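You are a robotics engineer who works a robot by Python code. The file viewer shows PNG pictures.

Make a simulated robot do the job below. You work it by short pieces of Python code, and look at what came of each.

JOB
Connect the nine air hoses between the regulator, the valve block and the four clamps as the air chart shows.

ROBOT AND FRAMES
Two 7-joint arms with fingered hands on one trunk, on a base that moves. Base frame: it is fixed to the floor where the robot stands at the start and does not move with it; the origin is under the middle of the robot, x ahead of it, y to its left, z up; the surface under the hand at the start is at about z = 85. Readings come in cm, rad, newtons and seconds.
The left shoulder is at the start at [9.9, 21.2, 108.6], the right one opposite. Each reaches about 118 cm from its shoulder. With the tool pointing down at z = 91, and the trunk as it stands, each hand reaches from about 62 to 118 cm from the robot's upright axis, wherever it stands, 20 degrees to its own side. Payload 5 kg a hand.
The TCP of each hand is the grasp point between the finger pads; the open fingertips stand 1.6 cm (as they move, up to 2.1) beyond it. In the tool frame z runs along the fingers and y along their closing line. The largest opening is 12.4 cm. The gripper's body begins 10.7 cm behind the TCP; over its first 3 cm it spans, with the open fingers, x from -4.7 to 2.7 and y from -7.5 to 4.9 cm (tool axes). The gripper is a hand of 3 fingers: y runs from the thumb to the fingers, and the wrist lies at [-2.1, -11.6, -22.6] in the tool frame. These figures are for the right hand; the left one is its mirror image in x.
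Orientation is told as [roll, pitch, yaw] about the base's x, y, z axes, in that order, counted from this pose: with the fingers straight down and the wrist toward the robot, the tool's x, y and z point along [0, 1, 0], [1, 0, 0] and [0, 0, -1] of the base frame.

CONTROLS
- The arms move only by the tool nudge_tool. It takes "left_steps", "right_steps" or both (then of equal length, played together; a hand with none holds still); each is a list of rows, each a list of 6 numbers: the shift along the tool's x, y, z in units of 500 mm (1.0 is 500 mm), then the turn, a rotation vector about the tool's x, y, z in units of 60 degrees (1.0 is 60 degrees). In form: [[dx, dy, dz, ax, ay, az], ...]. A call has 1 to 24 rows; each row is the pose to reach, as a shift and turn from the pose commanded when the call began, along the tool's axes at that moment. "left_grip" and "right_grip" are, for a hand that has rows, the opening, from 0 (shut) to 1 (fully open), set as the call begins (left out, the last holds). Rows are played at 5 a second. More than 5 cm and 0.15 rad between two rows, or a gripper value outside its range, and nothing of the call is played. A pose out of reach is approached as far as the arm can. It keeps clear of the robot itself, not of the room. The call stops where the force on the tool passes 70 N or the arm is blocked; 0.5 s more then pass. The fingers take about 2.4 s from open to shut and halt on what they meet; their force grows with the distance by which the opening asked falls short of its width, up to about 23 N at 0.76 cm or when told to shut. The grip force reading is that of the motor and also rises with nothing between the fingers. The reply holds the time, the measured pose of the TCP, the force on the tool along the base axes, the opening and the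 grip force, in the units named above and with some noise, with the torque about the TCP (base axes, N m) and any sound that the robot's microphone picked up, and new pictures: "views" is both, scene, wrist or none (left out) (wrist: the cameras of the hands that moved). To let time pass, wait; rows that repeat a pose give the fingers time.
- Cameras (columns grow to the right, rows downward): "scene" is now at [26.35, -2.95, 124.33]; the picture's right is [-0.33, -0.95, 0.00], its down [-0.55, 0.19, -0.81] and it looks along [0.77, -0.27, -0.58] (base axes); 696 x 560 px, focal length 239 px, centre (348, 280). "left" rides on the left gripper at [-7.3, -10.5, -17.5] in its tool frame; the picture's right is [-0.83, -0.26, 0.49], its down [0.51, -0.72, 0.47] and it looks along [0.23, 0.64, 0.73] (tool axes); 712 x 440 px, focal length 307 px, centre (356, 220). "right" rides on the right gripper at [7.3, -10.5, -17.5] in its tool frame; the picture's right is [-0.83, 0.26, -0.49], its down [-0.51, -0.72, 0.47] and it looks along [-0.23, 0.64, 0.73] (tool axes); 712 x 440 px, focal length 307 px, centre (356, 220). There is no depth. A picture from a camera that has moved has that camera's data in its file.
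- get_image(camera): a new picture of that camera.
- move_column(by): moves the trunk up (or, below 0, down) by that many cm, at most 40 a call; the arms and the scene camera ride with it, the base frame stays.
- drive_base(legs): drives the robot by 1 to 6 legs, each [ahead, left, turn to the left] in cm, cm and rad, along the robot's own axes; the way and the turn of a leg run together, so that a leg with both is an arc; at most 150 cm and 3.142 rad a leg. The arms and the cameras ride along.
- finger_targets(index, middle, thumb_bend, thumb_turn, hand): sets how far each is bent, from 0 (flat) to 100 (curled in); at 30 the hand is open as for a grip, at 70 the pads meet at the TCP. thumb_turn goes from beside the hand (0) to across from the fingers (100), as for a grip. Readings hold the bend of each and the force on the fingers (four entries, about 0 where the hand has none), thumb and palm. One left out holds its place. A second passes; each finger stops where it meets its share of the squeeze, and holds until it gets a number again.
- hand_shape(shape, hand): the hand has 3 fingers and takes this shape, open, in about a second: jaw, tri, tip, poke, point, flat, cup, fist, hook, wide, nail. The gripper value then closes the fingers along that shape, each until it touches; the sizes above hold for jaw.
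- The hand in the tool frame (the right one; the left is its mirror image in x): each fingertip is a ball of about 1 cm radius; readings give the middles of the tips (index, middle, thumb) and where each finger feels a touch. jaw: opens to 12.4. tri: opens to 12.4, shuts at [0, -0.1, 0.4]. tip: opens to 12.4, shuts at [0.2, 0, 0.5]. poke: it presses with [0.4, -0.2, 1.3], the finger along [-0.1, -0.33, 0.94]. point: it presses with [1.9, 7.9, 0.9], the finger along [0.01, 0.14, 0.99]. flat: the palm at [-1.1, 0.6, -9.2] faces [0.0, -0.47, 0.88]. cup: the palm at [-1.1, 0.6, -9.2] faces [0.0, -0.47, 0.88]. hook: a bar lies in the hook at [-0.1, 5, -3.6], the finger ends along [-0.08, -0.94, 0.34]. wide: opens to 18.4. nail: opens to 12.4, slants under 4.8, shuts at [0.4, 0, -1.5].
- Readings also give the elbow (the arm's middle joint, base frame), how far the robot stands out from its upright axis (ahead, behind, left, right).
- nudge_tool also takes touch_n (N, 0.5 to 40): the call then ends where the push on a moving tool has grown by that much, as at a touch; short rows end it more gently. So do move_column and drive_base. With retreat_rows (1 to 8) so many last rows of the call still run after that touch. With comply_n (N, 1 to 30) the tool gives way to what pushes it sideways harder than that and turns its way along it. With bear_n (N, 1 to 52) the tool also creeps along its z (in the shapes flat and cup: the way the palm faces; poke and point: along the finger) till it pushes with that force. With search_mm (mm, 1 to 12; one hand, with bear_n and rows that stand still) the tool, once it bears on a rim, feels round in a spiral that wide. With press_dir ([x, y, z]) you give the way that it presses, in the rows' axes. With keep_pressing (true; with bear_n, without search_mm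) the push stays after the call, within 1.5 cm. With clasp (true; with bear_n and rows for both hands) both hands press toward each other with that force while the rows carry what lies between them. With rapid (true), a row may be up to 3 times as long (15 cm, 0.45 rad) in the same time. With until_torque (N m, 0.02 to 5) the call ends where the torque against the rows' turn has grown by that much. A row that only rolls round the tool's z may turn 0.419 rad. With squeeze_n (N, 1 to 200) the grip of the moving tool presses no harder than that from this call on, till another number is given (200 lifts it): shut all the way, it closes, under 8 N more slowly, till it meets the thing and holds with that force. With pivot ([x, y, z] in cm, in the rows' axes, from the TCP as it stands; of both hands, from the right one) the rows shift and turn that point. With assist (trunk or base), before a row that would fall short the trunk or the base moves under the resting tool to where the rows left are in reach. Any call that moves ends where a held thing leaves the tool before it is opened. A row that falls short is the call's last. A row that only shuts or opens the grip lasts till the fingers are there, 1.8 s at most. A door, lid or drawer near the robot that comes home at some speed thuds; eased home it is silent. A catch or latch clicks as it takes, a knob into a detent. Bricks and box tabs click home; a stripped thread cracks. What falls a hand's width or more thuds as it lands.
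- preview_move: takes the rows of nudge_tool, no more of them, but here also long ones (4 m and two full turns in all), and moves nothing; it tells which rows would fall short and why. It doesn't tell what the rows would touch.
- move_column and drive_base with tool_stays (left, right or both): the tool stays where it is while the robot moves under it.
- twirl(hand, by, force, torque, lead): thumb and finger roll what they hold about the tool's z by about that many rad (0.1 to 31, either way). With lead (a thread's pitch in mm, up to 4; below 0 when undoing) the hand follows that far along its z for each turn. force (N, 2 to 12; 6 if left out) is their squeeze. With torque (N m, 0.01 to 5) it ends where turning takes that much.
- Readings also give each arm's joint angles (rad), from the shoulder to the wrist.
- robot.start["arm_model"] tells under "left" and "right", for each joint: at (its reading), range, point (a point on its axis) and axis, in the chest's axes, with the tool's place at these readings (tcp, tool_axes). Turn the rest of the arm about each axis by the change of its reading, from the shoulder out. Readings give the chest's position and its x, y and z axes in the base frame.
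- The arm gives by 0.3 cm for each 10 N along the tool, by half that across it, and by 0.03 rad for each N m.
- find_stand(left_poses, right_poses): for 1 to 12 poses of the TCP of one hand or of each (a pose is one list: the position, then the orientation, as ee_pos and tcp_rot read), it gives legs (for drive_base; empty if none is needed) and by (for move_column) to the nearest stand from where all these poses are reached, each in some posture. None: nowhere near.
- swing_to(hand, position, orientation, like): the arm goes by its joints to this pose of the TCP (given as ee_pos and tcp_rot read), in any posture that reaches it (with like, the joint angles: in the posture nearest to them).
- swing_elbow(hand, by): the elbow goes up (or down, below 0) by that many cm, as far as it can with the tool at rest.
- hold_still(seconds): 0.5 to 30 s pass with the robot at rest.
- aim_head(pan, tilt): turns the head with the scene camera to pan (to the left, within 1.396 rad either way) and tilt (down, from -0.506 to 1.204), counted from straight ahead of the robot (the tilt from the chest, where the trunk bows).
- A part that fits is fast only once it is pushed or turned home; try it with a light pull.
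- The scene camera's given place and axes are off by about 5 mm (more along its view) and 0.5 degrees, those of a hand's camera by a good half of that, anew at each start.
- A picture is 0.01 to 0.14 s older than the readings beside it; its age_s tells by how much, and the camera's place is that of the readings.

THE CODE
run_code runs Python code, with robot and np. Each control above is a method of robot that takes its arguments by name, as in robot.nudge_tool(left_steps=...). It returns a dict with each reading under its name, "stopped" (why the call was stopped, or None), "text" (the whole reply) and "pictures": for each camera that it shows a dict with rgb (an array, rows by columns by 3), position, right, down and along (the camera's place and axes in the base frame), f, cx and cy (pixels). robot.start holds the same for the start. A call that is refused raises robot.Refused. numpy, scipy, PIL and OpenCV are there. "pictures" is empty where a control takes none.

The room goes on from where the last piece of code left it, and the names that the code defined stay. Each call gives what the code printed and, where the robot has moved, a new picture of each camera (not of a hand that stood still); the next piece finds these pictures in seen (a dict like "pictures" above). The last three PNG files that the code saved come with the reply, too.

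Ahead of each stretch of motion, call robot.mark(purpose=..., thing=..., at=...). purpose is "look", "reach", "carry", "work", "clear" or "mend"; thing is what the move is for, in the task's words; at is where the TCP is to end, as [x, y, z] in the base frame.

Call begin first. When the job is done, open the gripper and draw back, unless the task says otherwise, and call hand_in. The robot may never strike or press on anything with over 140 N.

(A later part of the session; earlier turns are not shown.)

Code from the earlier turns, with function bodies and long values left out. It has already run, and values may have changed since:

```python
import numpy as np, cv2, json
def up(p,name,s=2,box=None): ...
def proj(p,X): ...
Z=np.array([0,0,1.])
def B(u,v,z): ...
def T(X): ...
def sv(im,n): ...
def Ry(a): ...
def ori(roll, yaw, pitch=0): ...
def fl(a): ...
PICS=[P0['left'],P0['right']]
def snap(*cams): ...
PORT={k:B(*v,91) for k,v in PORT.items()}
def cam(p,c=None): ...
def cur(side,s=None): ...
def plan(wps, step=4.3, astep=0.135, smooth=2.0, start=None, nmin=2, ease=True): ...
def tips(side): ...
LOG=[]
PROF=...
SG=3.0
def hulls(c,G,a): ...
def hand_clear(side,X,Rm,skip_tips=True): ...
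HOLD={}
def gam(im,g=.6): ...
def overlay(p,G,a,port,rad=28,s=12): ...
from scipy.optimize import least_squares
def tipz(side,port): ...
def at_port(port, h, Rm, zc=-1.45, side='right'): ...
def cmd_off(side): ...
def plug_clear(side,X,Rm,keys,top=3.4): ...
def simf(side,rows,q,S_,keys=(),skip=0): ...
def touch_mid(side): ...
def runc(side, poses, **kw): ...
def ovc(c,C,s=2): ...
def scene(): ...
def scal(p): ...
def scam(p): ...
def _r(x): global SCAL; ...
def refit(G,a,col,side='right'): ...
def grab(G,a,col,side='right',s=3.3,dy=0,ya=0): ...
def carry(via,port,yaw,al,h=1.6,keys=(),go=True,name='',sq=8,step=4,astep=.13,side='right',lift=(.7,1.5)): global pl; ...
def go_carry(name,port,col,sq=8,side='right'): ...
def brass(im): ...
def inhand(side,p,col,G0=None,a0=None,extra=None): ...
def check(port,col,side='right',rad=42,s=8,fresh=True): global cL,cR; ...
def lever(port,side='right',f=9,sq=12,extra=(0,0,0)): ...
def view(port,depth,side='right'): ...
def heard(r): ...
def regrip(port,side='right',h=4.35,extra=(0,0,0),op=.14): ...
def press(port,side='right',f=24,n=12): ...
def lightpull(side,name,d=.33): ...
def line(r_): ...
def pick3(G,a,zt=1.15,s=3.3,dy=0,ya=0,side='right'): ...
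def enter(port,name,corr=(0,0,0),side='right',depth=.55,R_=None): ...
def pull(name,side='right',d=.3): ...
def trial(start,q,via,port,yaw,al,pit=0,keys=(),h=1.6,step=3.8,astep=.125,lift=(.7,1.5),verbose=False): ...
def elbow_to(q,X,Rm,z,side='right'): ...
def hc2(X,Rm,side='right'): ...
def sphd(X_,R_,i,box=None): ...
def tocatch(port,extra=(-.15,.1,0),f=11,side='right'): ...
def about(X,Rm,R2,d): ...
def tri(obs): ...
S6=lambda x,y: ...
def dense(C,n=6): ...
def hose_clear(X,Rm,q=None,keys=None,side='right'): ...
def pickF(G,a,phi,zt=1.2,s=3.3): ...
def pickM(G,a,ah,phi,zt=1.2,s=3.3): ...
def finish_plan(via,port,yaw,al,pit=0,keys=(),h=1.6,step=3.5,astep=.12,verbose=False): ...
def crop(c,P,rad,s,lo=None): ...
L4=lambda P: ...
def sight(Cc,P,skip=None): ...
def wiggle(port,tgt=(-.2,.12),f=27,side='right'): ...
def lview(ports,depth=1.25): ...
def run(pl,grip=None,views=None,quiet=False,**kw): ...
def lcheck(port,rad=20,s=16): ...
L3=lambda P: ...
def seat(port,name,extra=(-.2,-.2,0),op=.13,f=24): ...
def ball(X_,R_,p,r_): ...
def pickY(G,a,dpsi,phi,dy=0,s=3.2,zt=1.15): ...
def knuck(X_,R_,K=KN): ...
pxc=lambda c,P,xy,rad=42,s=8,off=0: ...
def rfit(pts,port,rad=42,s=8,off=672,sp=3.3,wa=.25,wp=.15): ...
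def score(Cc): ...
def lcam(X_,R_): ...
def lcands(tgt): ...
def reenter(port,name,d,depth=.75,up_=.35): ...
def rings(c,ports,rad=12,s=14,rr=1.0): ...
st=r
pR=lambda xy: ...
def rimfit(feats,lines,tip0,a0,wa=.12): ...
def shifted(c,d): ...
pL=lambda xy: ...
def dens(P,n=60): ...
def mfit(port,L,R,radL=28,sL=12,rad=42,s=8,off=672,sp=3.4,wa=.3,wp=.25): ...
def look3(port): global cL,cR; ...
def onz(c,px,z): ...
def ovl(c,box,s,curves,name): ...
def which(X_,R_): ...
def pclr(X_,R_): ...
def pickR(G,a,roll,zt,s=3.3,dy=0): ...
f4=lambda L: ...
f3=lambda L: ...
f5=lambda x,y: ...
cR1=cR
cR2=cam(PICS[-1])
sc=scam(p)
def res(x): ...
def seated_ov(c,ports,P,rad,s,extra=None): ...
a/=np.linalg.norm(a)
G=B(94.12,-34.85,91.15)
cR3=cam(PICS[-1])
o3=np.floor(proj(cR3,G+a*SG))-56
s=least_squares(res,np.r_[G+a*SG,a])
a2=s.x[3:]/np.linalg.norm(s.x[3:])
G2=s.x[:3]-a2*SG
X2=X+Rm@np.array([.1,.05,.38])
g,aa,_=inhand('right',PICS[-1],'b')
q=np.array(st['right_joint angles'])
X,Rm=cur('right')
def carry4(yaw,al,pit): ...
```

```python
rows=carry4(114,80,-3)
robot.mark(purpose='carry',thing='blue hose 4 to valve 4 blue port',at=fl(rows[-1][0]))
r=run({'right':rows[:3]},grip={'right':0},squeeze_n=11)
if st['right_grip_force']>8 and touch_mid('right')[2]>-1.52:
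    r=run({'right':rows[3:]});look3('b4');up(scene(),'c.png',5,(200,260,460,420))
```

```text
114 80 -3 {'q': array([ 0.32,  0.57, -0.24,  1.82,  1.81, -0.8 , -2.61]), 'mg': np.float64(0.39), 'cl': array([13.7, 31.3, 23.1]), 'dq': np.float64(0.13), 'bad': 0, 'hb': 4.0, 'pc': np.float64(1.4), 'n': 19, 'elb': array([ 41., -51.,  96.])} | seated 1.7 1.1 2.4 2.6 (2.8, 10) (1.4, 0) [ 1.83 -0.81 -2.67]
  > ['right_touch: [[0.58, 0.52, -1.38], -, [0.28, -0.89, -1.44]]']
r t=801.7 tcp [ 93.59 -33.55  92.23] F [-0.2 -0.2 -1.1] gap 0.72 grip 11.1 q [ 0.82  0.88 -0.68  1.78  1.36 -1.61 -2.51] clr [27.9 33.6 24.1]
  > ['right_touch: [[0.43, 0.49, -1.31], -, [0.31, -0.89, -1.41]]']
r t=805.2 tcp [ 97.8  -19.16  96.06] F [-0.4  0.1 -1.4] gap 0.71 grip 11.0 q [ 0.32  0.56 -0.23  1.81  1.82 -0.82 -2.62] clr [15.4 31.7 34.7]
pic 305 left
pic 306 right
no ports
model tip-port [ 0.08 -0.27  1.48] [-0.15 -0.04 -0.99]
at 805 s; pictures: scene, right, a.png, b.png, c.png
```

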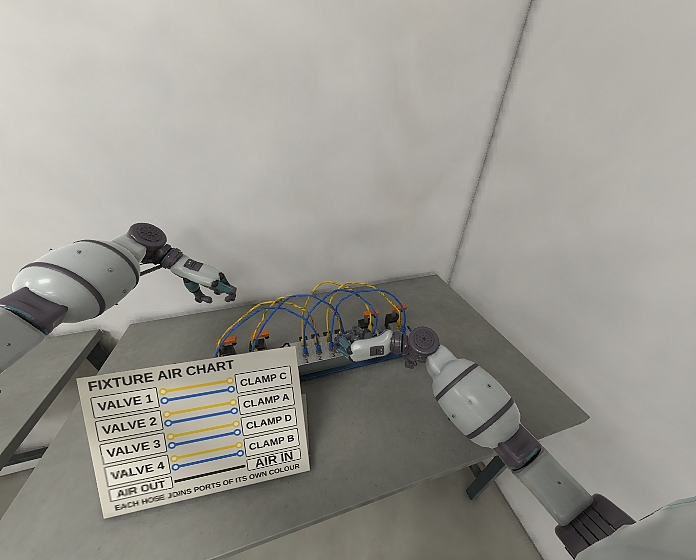

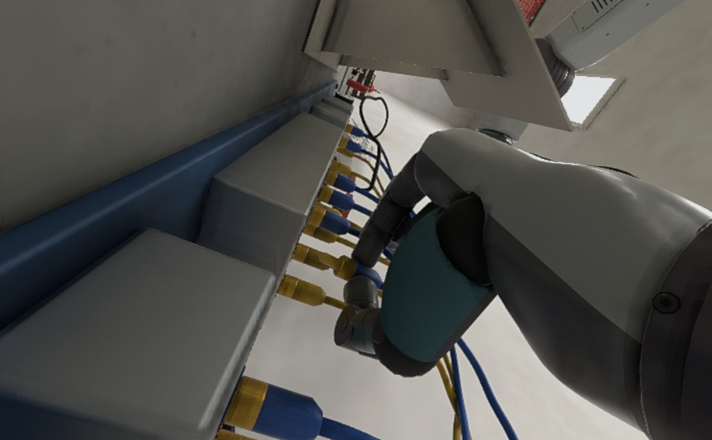

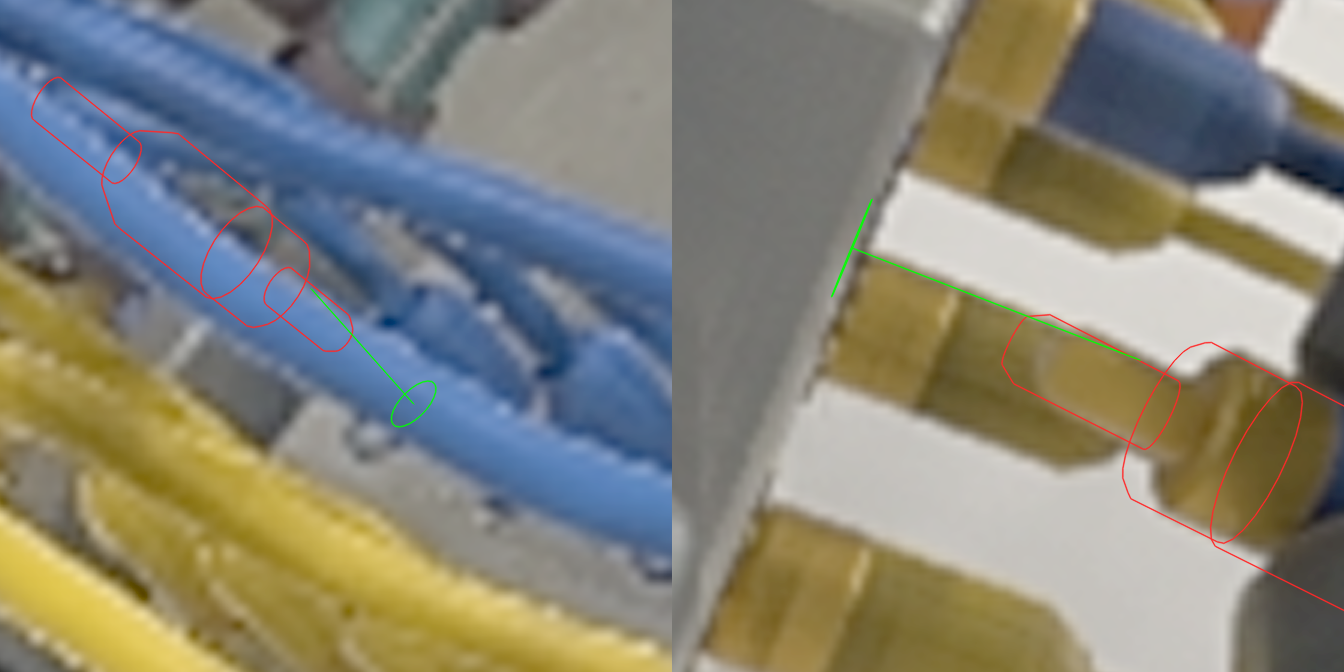

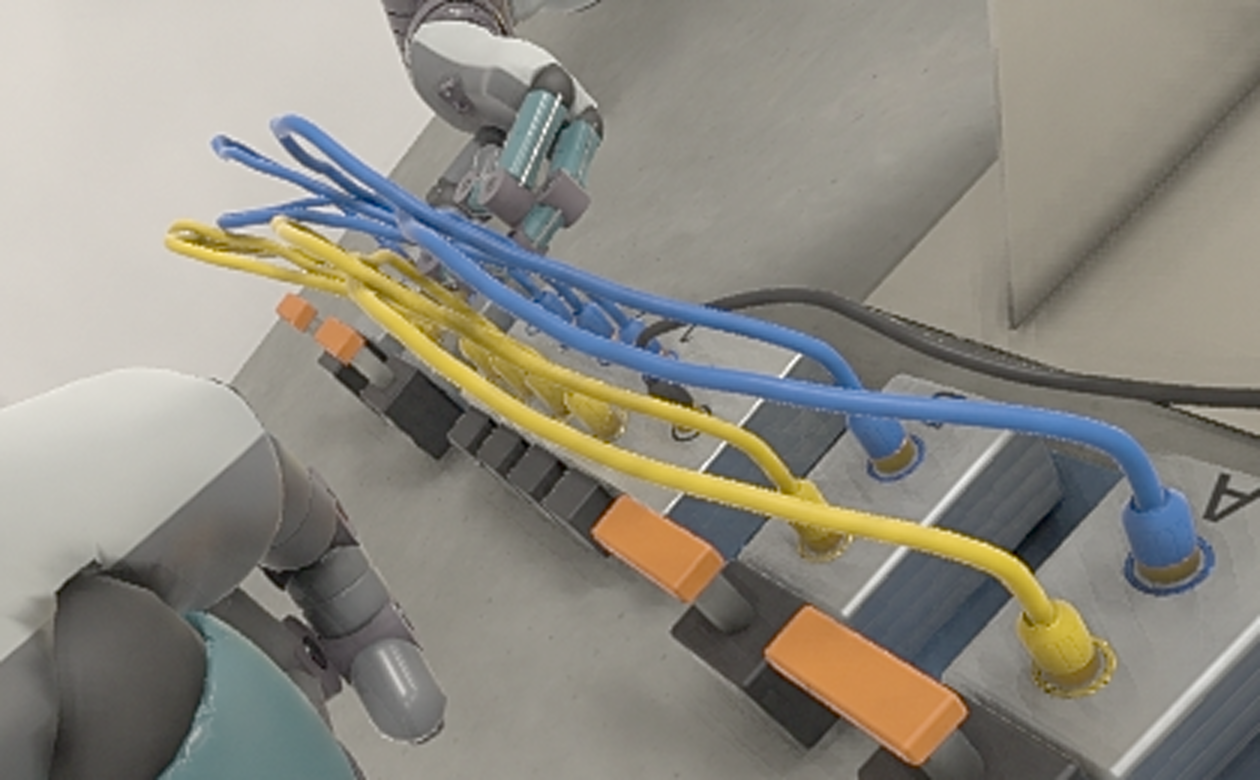

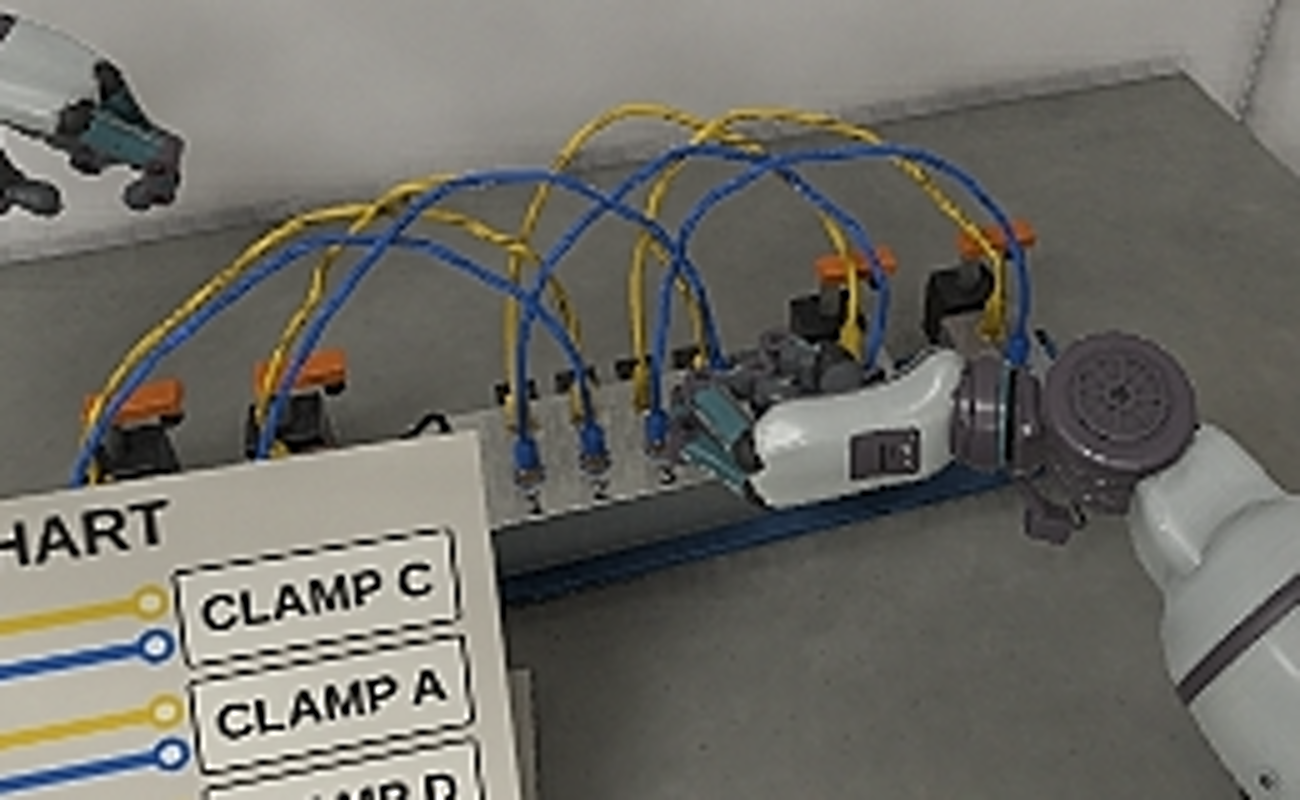

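```python
mfit('b4',[],[((1050,362),0),((1190,422),1.3),((1245,452),1.85)],wa=.15,wp=.25)
print(HOLD['right'], HOLD['right'][0]+HOLD['right'][1]*SG, SG)
```

```text
cost 0.8 tool tip [ 3.52 -0.57 -1.45] a [ 0.99 -0.11 -0.04]
tip-port [-0.1  -0.63  1.76] [-0.16 -0.14 -0.98]
(array([ 0.54, -0.24, -1.34]), array([ 0.99, -0.11, -0.04])) [ 3.52 -0.57 -1.45] 3.0
at 805 s; pictures: a.png
```

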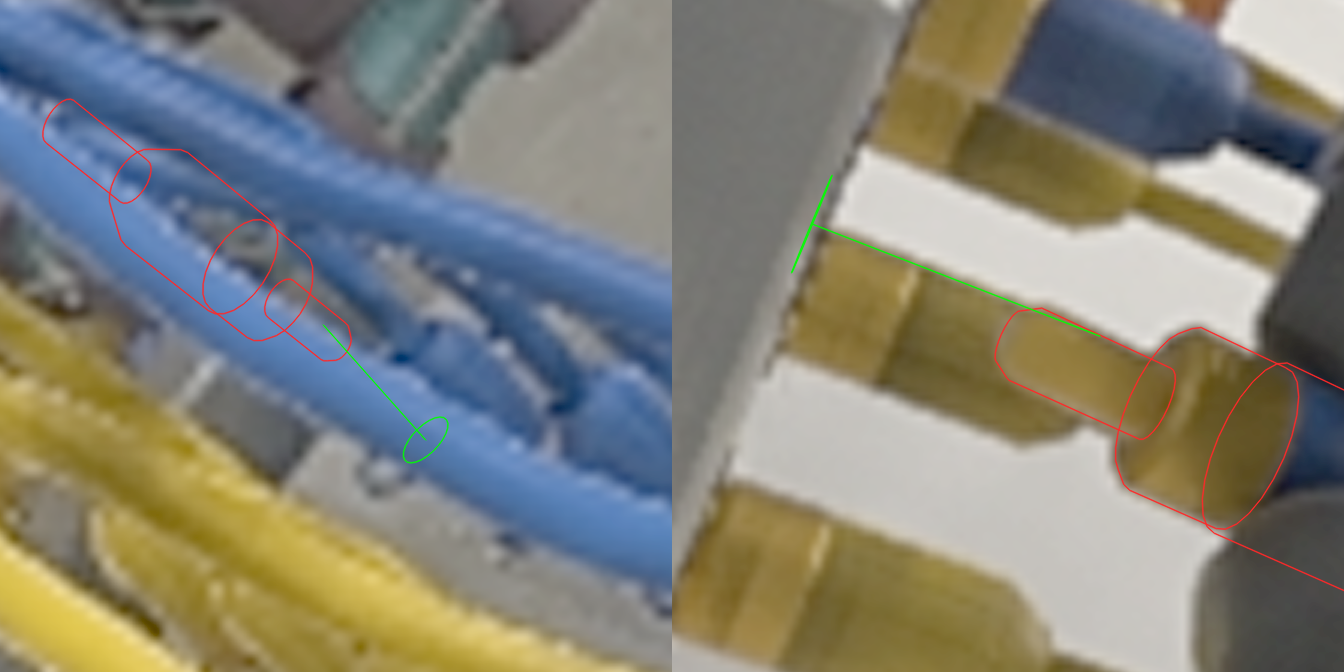

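```python
g,aa=HOLD['right'];tp=g+aa*SG;ray=tp-np.array([7.3,-10.5,-17.5]);ray/=np.linalg.norm(ray)
print('touch mid',touch_mid('right'))
aa2=np.array([.995,-.07,.02]);aa2/=np.linalg.norm(aa2)
tp2=tp+ray*.48;HOLD['right']=(tp2-aa2*SG,aa2);print(HOLD['right'],tp2)
X,Rm=cur('right');print('tip-port',T(X+Rm@tp2-PORT['b4']))
name='blue hose, valve 4 to clamp B'
d=enter('b4',name,(0,0,0),depth=.7,R_=ori(-81,114,-4));print(d)
```

```text
touch mid [ 0.37 -0.2  -1.36]
(array([ 0.43, -0.12, -1.11]), array([ 1.  , -0.07,  0.02])) [ 3.42 -0.33 -1.05]
tip-port [ 0.17 -0.24  1.8 ]
STOPPED: stopped in row 6 (right hand): the force on the tool changed by as much as was asked; the commanded pose now lies on the row's line, as far along as the tool got
  > ['right_touch: [[0.61, 0.52, -1.3], -, [0.31, -0.84, -1.37]]']
r t=807.2 tcp [ 97.71 -19.09  94.28] F [-0.2  1.1 -0.5] gap 0.69 grip 11.6 q [ 0.3   0.54 -0.23  1.78  1.84 -0.81 -2.67] clr [15.8 31.3 35.7]
  tip-port [ 0.07 -0.11  0.01]
[ 0.07 -0.11  0.01]
at 807 s; pictures: scene, right
```

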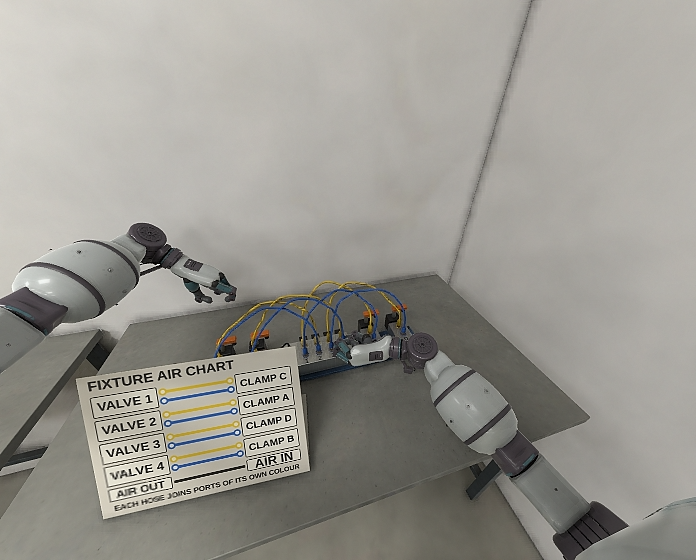

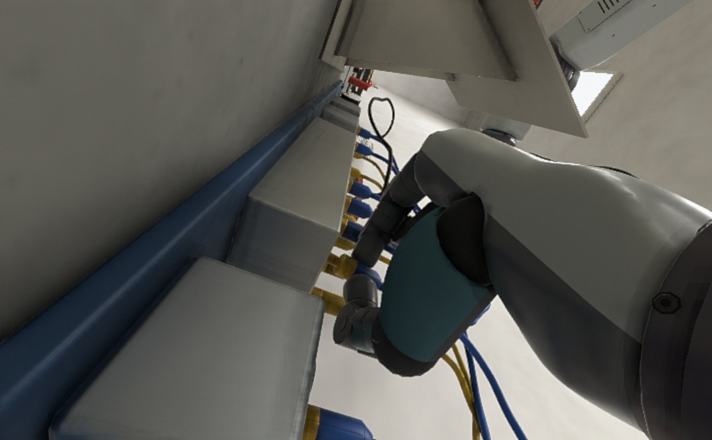

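```python
look3('b4')
print(st['text'][:900] if 'text' in st else '')
```

```text
pic 307 left
pic 308 right
model tip-port [ 0.07 -0.11  0.01] [-0.13 -0.06 -0.99]
time: 807.2
left_ee_pos: [108.48, 36.05, 104.33]
left_tcp_rot: [0.173, -0.098, -1.701]
left_wrist_force: [0.3, -0.5, 0.6]
left_torque: [0.01, 0.0, -0.02]
left_finger_gap: 4.43
left_grip_force: 0.1
left_shape: nail
left_bend: [66.0, 93.0, 47.0, 100.0]
left_finger forces: [0.0, 0.1, 0.0, 0.1, 0.0, 0.0]
left_fingertips: [[-0.37, 3.13, -1.49], [1.21, -0.35, -5.66], [-0.4, -3.28, -1.54]]
left_joint angles: [1.482, 0.609, -1.192, 0.96, 2.005, -1.454, -1.655]
left_elbow: [64.3, 52.2, 125.34]
right_ee_pos: [99.53, -2.27, 94.28]
right_tcp_rot: [-1.406, -0.069, 2.158]
right_wrist_force: [-0.4, 1.0, -0.5]
right_torque: [-0.02, 0.03, 0.0]
right_finger_gap: 0.69
right_grip_force: 11.6
right_shape: nail
right_bend: [74.0, 100.0, 50.0, 100.0]
right_finger forces: [10.5, 0.1, 0.0, 0.0, 9.5, 0.0]
right_fingertips: [[0.6, 1.19, -1.41], [-1.27, -0.23, -7.07], [0.32, -1.6, -1.77]]
right_touch: [[0.61, 0.52,
at 807 s; pictures: a.png, b.png
```

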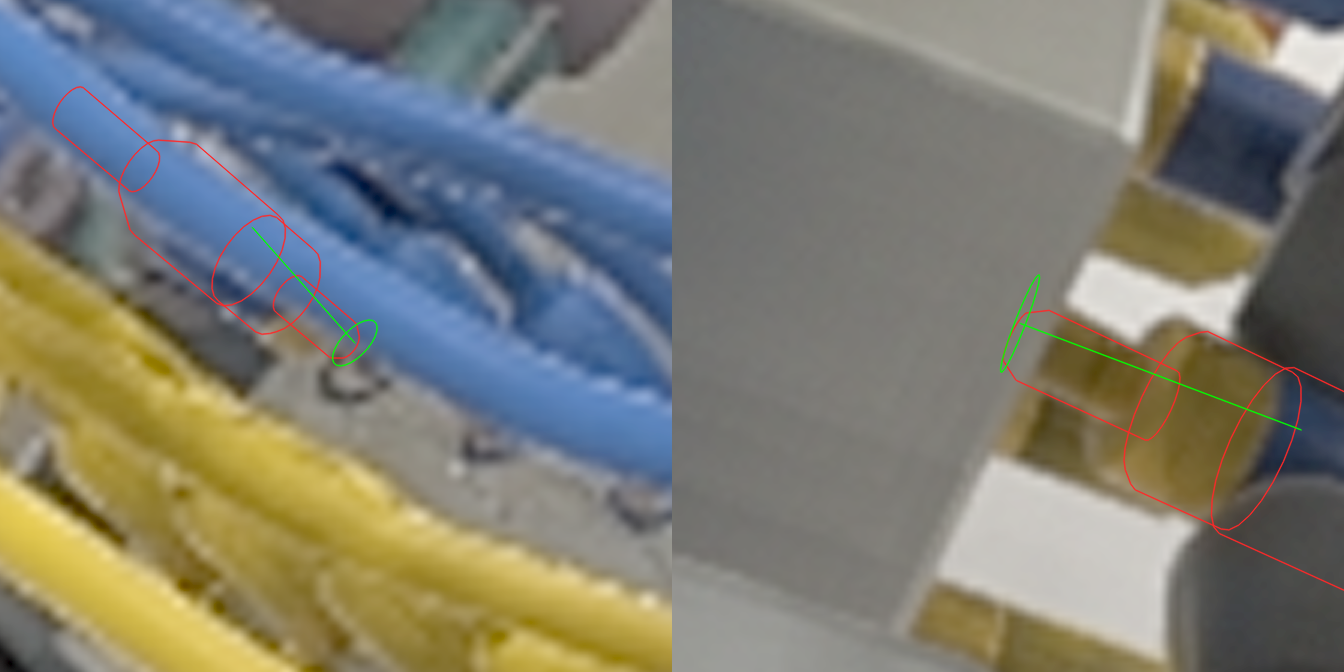

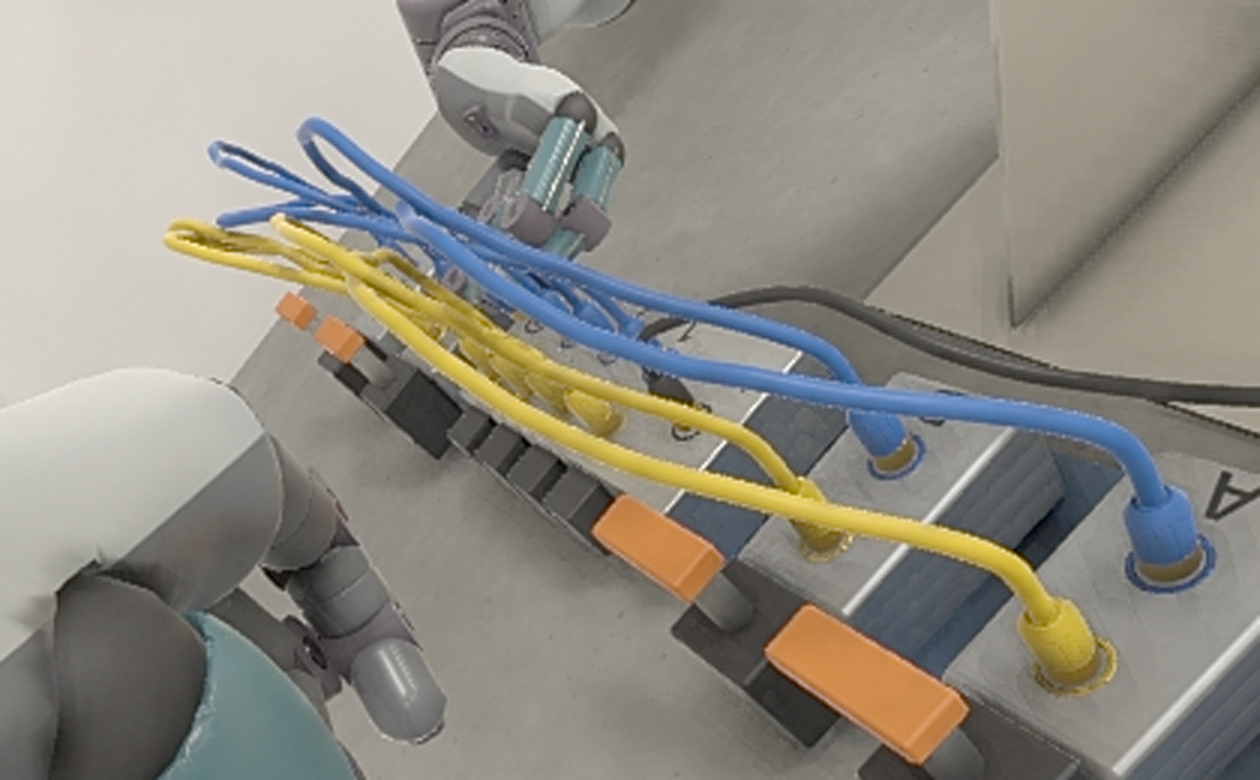

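```python
X,Rm=cur('right');p=PICS[-1];print(p.keys() if isinstance(p,dict) else type(p))
print(Rm.T@(np.array(p['position'])-X))
p6=PICS[306];print(T(np.array(p['position'])-np.array(p6['position'])))
print(cmd_off('right'),T(cmd_off('right')))
print(st['text'][900:])
```

```text
dict_keys(['position', 'right', 'down', 'along', 'f', 'cx', 'cy', 'age_s', 'rgb', 'side'])
[  7.45 -10.56 -17.45]
[-0.16  0.22 -2.28]
[-0.05  0.08  0.06] [-0.04  0.08  0.06]
 -1.3], -, [0.31, -0.84, -1.37]]
right_joint angles: [0.302, 0.538, -0.225, 1.782, 1.841, -0.812, -2.674]
right_elbow: [47.86, -42.72, 94.72]
right joints allow a turn about the tool's z of: [1.745, -4.014]
trunk travel left (down, up): [-54.3, 2.0]
robot x, y, heading: [30.68, 0.3, 0.172]
stands out: [90.1, 26.0, 54.5, 53.8]
chest position: [30.94, 0.23, 136.36]
chest axes: [[0.9655, 0.1631, -0.2028], [-0.1666, 0.986, 0.0], [0.2, 0.0337, 0.9792]]
head pan, tilt: [-0.248, 0.6]
stopped in row 6 (right hand): the force on the tool changed by as much as was asked; the commanded pose now lies on the row's line, as far along as the tool got
at 807 s; pictures: scene
```

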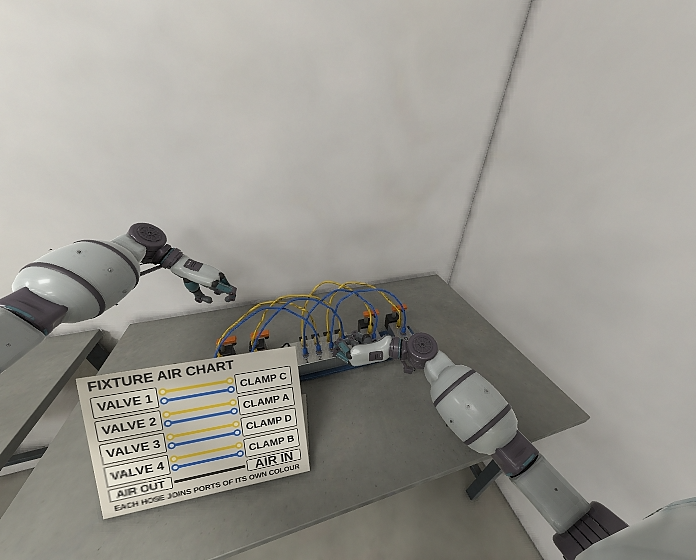

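```python
print({k:T(v).round(2).tolist() for k,v in PORT.items()})
c=cam(PICS[307])
def ringov(c,P,rad,s,ports,depth=1.25):
    ct=proj(c,P);x0,y0=ct-rad;im=crop(c,P,rad,s).copy()
    f=lambda Q:np.round((Q-[x0,y0])*s*16).astype(np.int32)
    th=np.linspace(0,2*np.pi,40)
    for k in ports:
        for r_ in (.4,1.1):
            cv2.polylines(im,[f(np.array([proj(c,PORT[k]+r_*np.array([np.cos(t),np.sin(t),0])) for t in th]))],True,(0,255,0),1,cv2.LINE_AA,4)
        for n_,hl in hulls(c,PORT[k]+Z*(SG-depth),-Z): cv2.polylines(im,[f(hl)],True,(255,40,40),1,cv2.LINE_AA,4)
    return im
sv(np.hstack([ringov(c,PORT['y2']+Z,42,8,['y1','y2','y3','y4','b4','IN']),ringov(c,(PORT['bB']+PORT['yB'])/2+Z,42,8,['bB','yB'])]),'a.png')
sv(crop(c,PORT['b4']+Z*.3,28,20),'b.png')
```

```text
{'y1': [99.86, -7.06, 91.05], 'y2': [99.92, -11.27, 91.05], 'y3': [99.97, -15.47, 91.05], 'y4': [100.03, -19.68, 91.05], 'b1': [96.06, -7.12, 91.05], 'b2': [96.11, -11.32, 91.05], 'b3': [96.16, -15.53, 91.05], 'b4': [96.22, -19.73, 91.05], 'yC': [100.16, -29.99, 91.06], 'bC': [96.35, -30.04, 91.06], 'yD': [100.31, -41.01, 91.05], 'bD': [96.49, -41.06, 91.05], 'yA': [99.56, 18.09, 91.05], 'bA': [95.75, 18.03, 91.05], 'yB': [99.69, 8.09, 91.05], 'bB': [95.87, 8.03, 91.05], 'OUT': [97.5, 28.1, 91.06], 'IN': [97.9, -2.37, 91.05]}
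at 807 s; pictures: a.png, b.png
```

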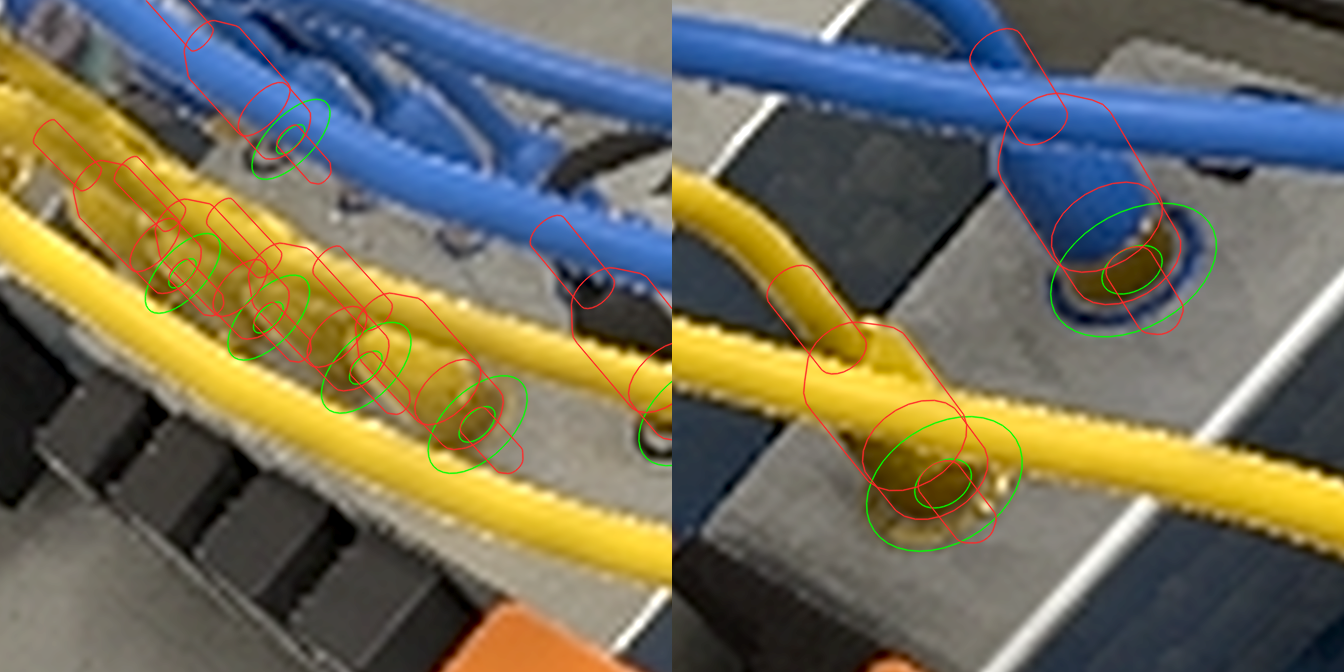

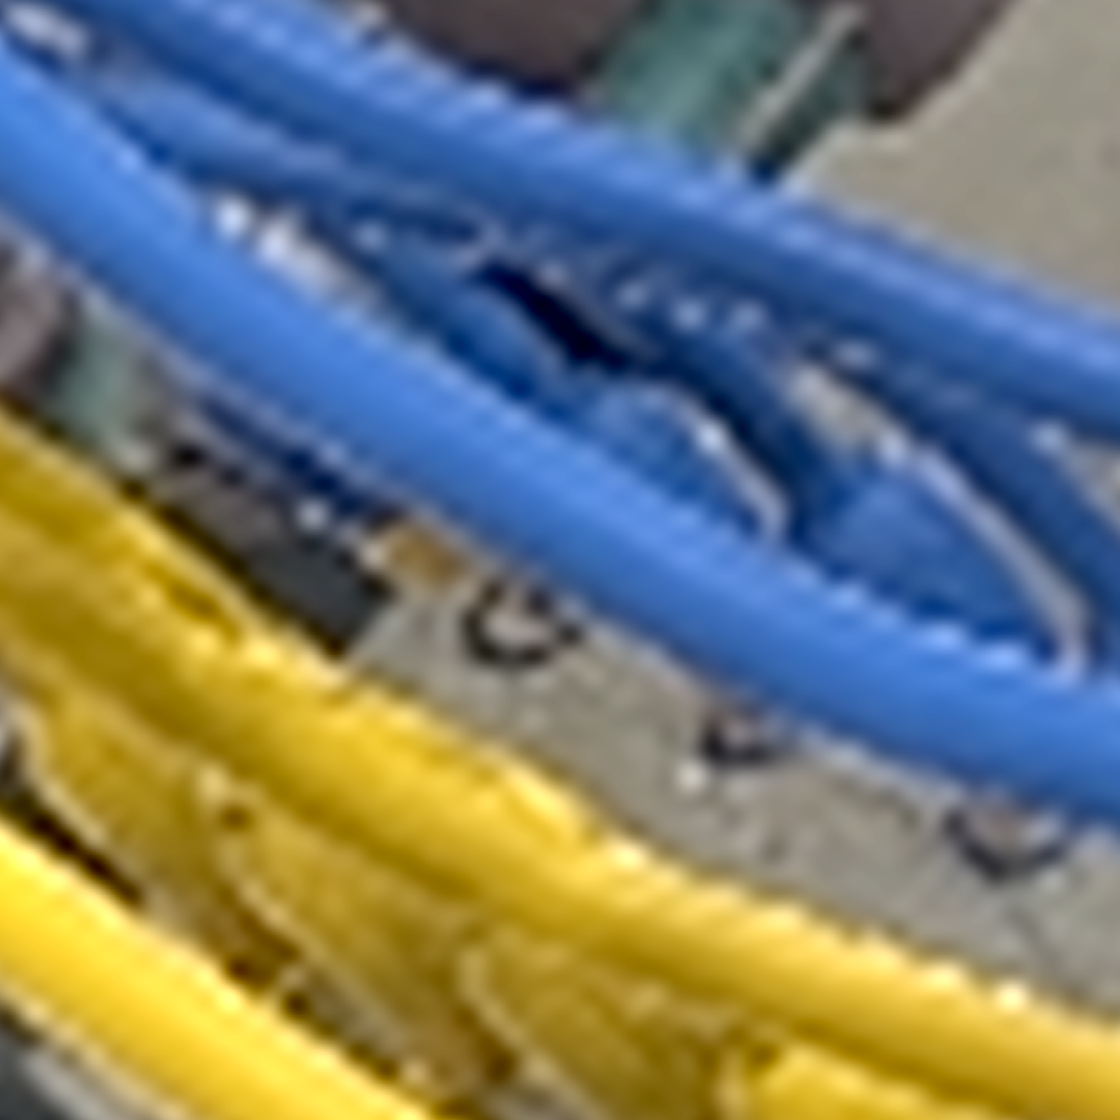

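```python
print(PROF)
cL=cam(PICS[307]);cR=cam(PICS[308])
X,Rm=cur('right');g,aa=HOLD['right'];G=X+Rm@g;a=Rm@aa
tip=G+a*SG+a*.22;rayB=tip-cR['position'];rayB/=np.linalg.norm(rayB);print('ray',T(rayB),'tip-port',T(tip-PORT['b4']))
def ov2(c,P,rad,s,cands):
    ct=proj(c,P);x0,y0=ct-rad;im=crop(c,P,rad,s).copy();f=lambda Q:np.round((Q-[x0,y0])*s*16).astype(np.int32);th=np.linspace(0,2*np.pi,40)
    for k in ['b4','b3','b2']:
        cv2.polylines(im,[f(np.array([proj(c,PORT[k]+.95*np.array([np.cos(t),np.sin(t),0])) for t in th]))],True,(0,255,0),1,cv2.LINE_AA,4)
    for G_,a_,col in cands:
        for n_,hl in hulls(c,G_,a_):
            if n_!='hose': cv2.polylines(im,[f(hl)],True,col,1,cv2.LINE_AA,4)
    return im
ims=[ov2(cL,PORT['b4']+Z*1,18,12,[(tip+rayB*k-a*SG,a,(255,40,40))]) for k in(-.4,0,.4)]
ims2=[ov2(cL,PORT['b4']+Z*1,18,12,[(tip+rayB*.8-a*SG,a,(255,40,40))]),crop(cL,PORT['b4']+Z*1,18,12),ov2(cR,PORT['b4']+Z*1.2,36,6,[(tip-a*SG,a,(255,40,40))])]
sv(np.vstack([np.hstack(ims),np.hstack(ims2)]),'a.png')
```

```text
{'nip': [(0, 0.22), (0.15, 0.31), (1.35, 0.31)], 'col': [(1.35, 0.62), (1.45, 0.71), (2.27, 0.71)], 'slv': [(2.27, 0.75), (4.03, 0.75), (4.5, 0.48)], 'hose': [(4.5, 0.33), (6, 0.33)]}
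ray [0.57 0.82 0.09] tip-port [ 0.04 -0.12 -0.21]
at 807 s; pictures: a.png
```

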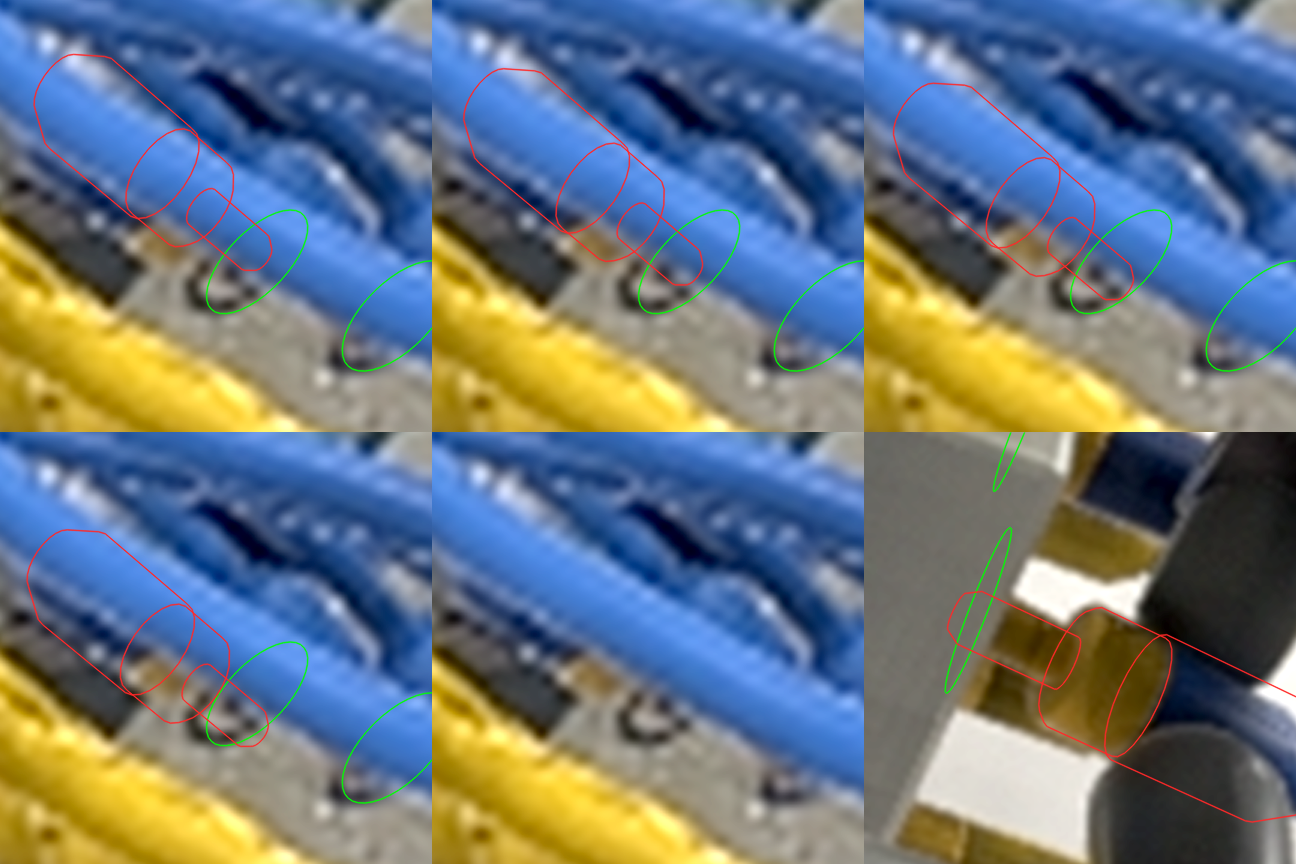

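```python
X,Rm=cur('right');g,aa=HOLD['right'];a=Rm@aa
D=B(-.08,.08,0);robot.mark(purpose='work',thing=name,at=fl(X+D+a*.75))
rows=[(X+D+a*h,Rm) for h in(.15,.3,.45,.6,.75)]
r=runc('right',rows,touch_n=6);tipz('right','b4');tips('right')
```

```text
STOPPED: stopped in row 5 (right hand): the force on the tool changed by as much as was asked; the commanded pose now lies on the row's line, as far along as the tool got
  > ['right_touch: [[0.51, 0.54, -1.29], -, [0.28, -0.81, -1.46]]']
r t=808.8 tcp [ 97.48 -18.99  94.07] F [-0.1 -0.5  0.6] gap 0.69 grip 10.8 q [ 0.3   0.53 -0.22  1.78  1.84 -0.81 -2.68] clr [15.7 31.2 35.8]
  tip-port [-0.15 -0.01 -0.2 ]
right tips [ 0.6   1.19 -1.41] [ 0.32 -1.6  -1.77] world [ 95.63 -18.49  93.79] [ 96.48 -21.18  93.93] ff [9.7, 0.0, 0.0, 0.0, 9.8, 0.0]
at 809 s; pictures: scene
```

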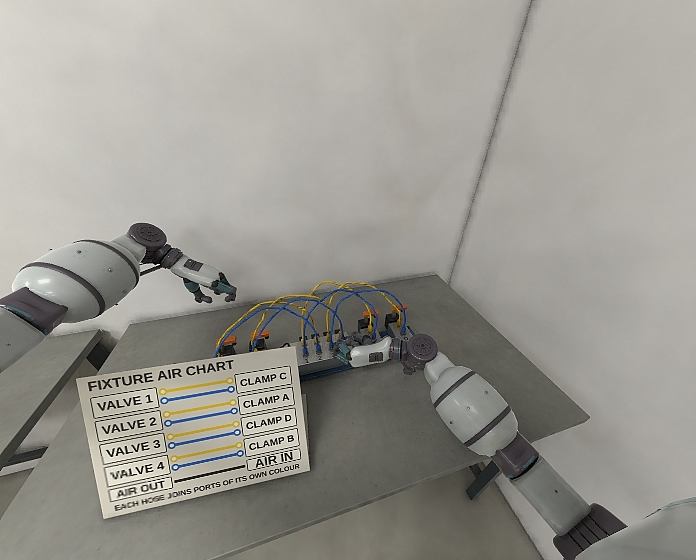

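```python
snap('left','right');cL=cam(PICS[-2]);cR=cam(PICS[-1])
X,Rm=cur('right');g,aa=HOLD['right'];a=Rm@aa;print(Rm.T@(np.array(PICS[-1]['position'])-X))
tip=X+Rm@(g+aa*SG);print(T(tip-PORT['b4']),hand_clear('right',X,Rm),plug_clear('right',X,Rm,('b3','b2','y4','y3','bC','yC')))
ims=[ov2(cL,PORT['b4']+Z*1,18,18,[(tip-a*SG,a,(255,40,40))]),ov2(cR,PORT['b4']+Z*1.2,36,9,[(tip-a*SG,a,(255,40,40))])]
ims2=[crop(cL,PORT['b4']+Z*1,18,18),crop(cR,PORT['b4']+Z*1.2,36,9)]
sv(np.vstack([np.hstack(ims),np.hstack(ims2)]),'a.png');up({'rgb':gam(cR['rgb'])},'b.png',3,(200,120,520,400))
print(LOG[-1][2]['text'][-700:])
```

```text
pic 309 left
pic 310 right
[  7.44 -10.48 -17.56]
[-0.15 -0.01 -0.2 ] (2.0, 11, 8) 1.0974378184310614
-7.07], [0.32, -1.6, -1.77]]
right_touch: [[0.51, 0.54, -1.29], -, [0.28, -0.81, -1.46]]
right_joint angles: [0.297, 0.534, -0.222, 1.784, 1.84, -0.813, -2.681]
right_elbow: [47.6, -42.79, 94.97]
right joints allow a turn about the tool's z of: [1.745, -4.014]
trunk travel left (down, up): [-54.3, 2.1]
robot x, y, heading: [30.67, 0.3, 0.172]
stands out: [90.1, 26.0, 54.5, 53.7]
chest position: [30.89, 0.23, 136.37]
chest axes: [[0.9657, 0.1631, -0.2022], [-0.1666, 0.986, 0.0], [0.1994, 0.0337, 0.9793]]
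head pan, tilt: [-0.248, 0.6]
stopped in row 5 (right hand): the force on the tool changed by as much as was asked; the commanded pose now lies on the row's line, as far along as the tool got
at 809 s; pictures: a.png, b.png
```

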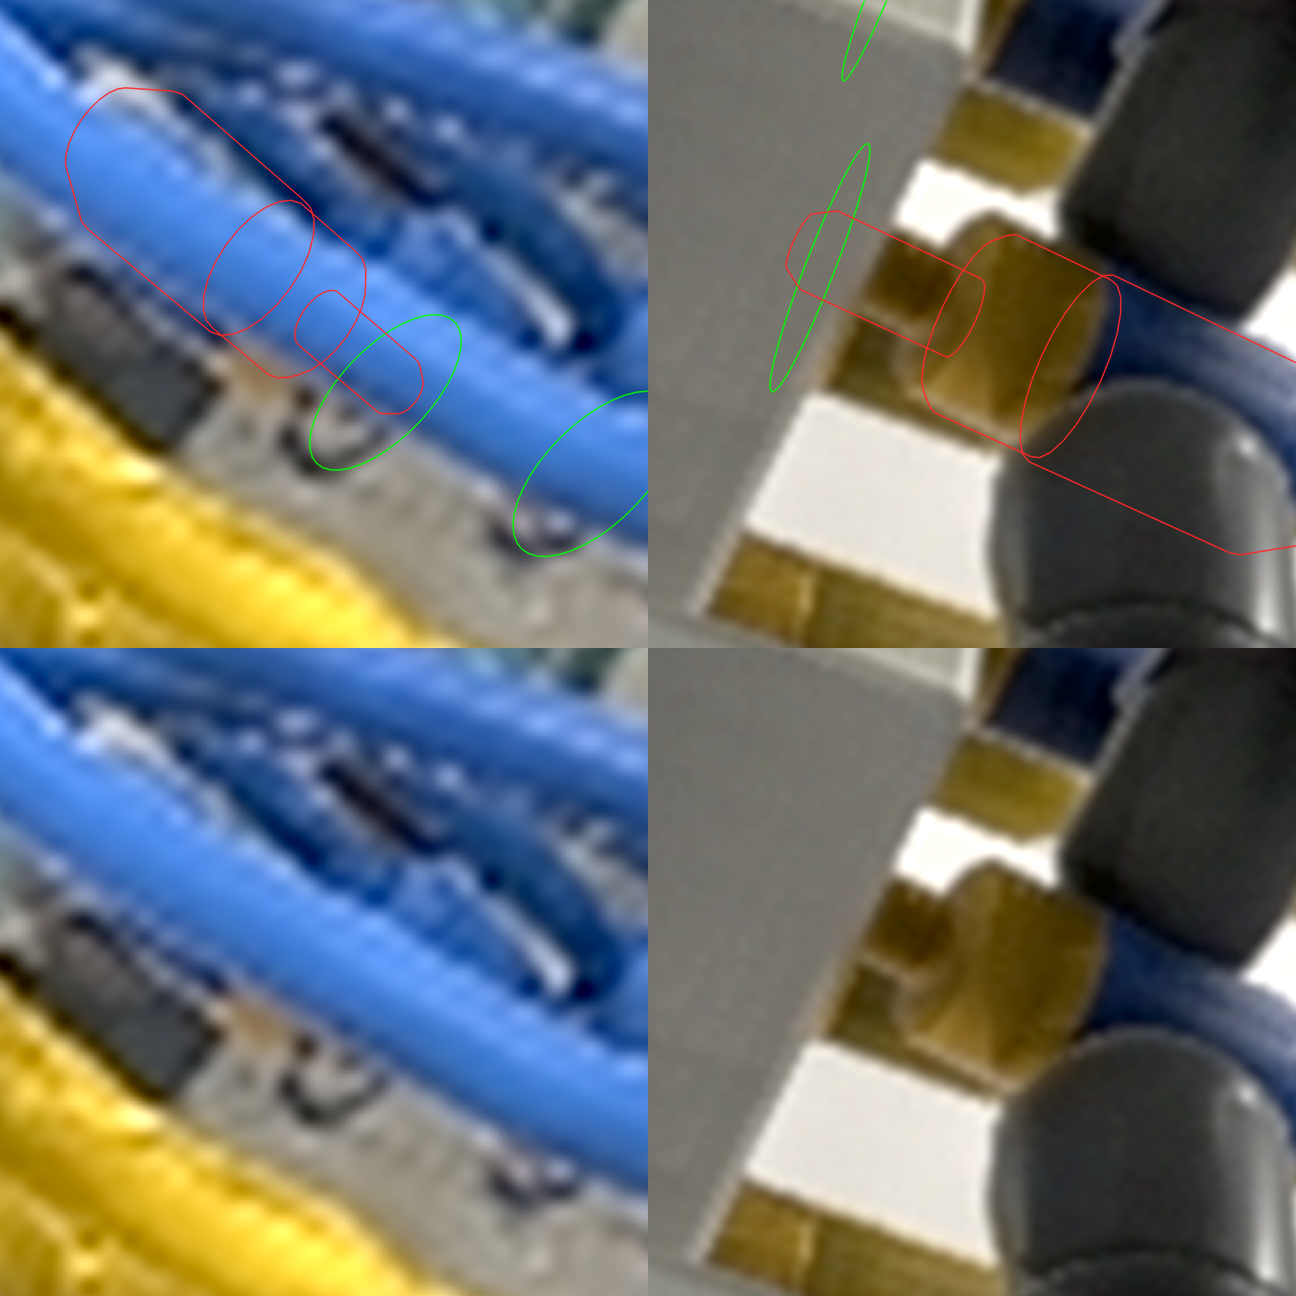

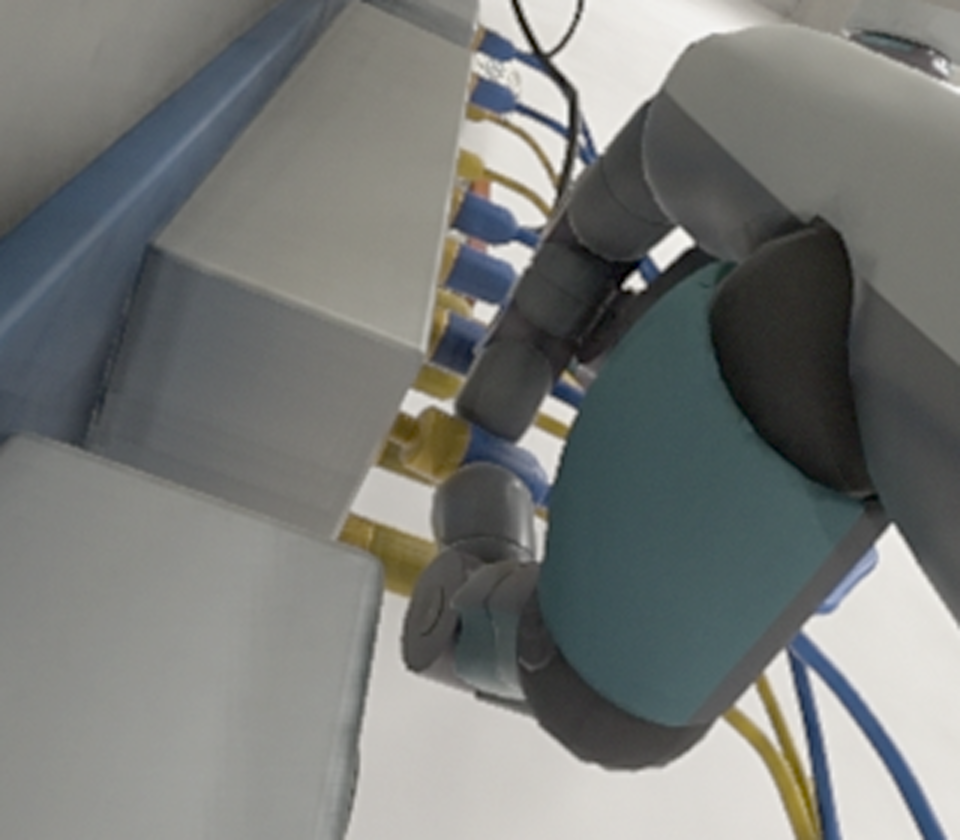

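```python
X,Rm=cur('right');robot.mark(purpose='work',thing=name,at=fl(X+B(-.24,-.17,0)-Z*.6))
tocatch('b4',extra=(-.25,-.08,0),f=11)
snap('right');cR=cam(PICS[-1]);sv(crop(cR,PORT['b4']+Z*1,50,8),'a.png')
```

```text
lever by [-0.33 -0.2   0.  ]
  > ['right_mean force: [0.51, 1.88, 6.59]', 'right_touch: [[0.52, 0.61, -1.27], -, [0.14, -0.74, -1.29]]']
r t=810.4 tcp [ 97.05 -19.01  93.49] F [1.4 1.6 8.9] gap 0.53 grip 17.7 q [ 0.29  0.53 -0.22  1.78  1.85 -0.82 -2.7 ] clr [15.8 31.3 36. ]
right tips [ 0.6   1.19 -1.41] [ 0.1  -1.47 -1.71] world [ 95.2  -18.5   93.21] [ 96.09 -21.05  93.57] ff [15.2, 0.1, 0.0, 0.0, 14.1, 0.1]
pinch-port [-0.35  0.14  2.31] F [1.39 1.59 8.9 ] acts at [ 96.63 -19.2   94.3 ] []
pic 311 right
at 810 s; pictures: scene, right, a.png
```

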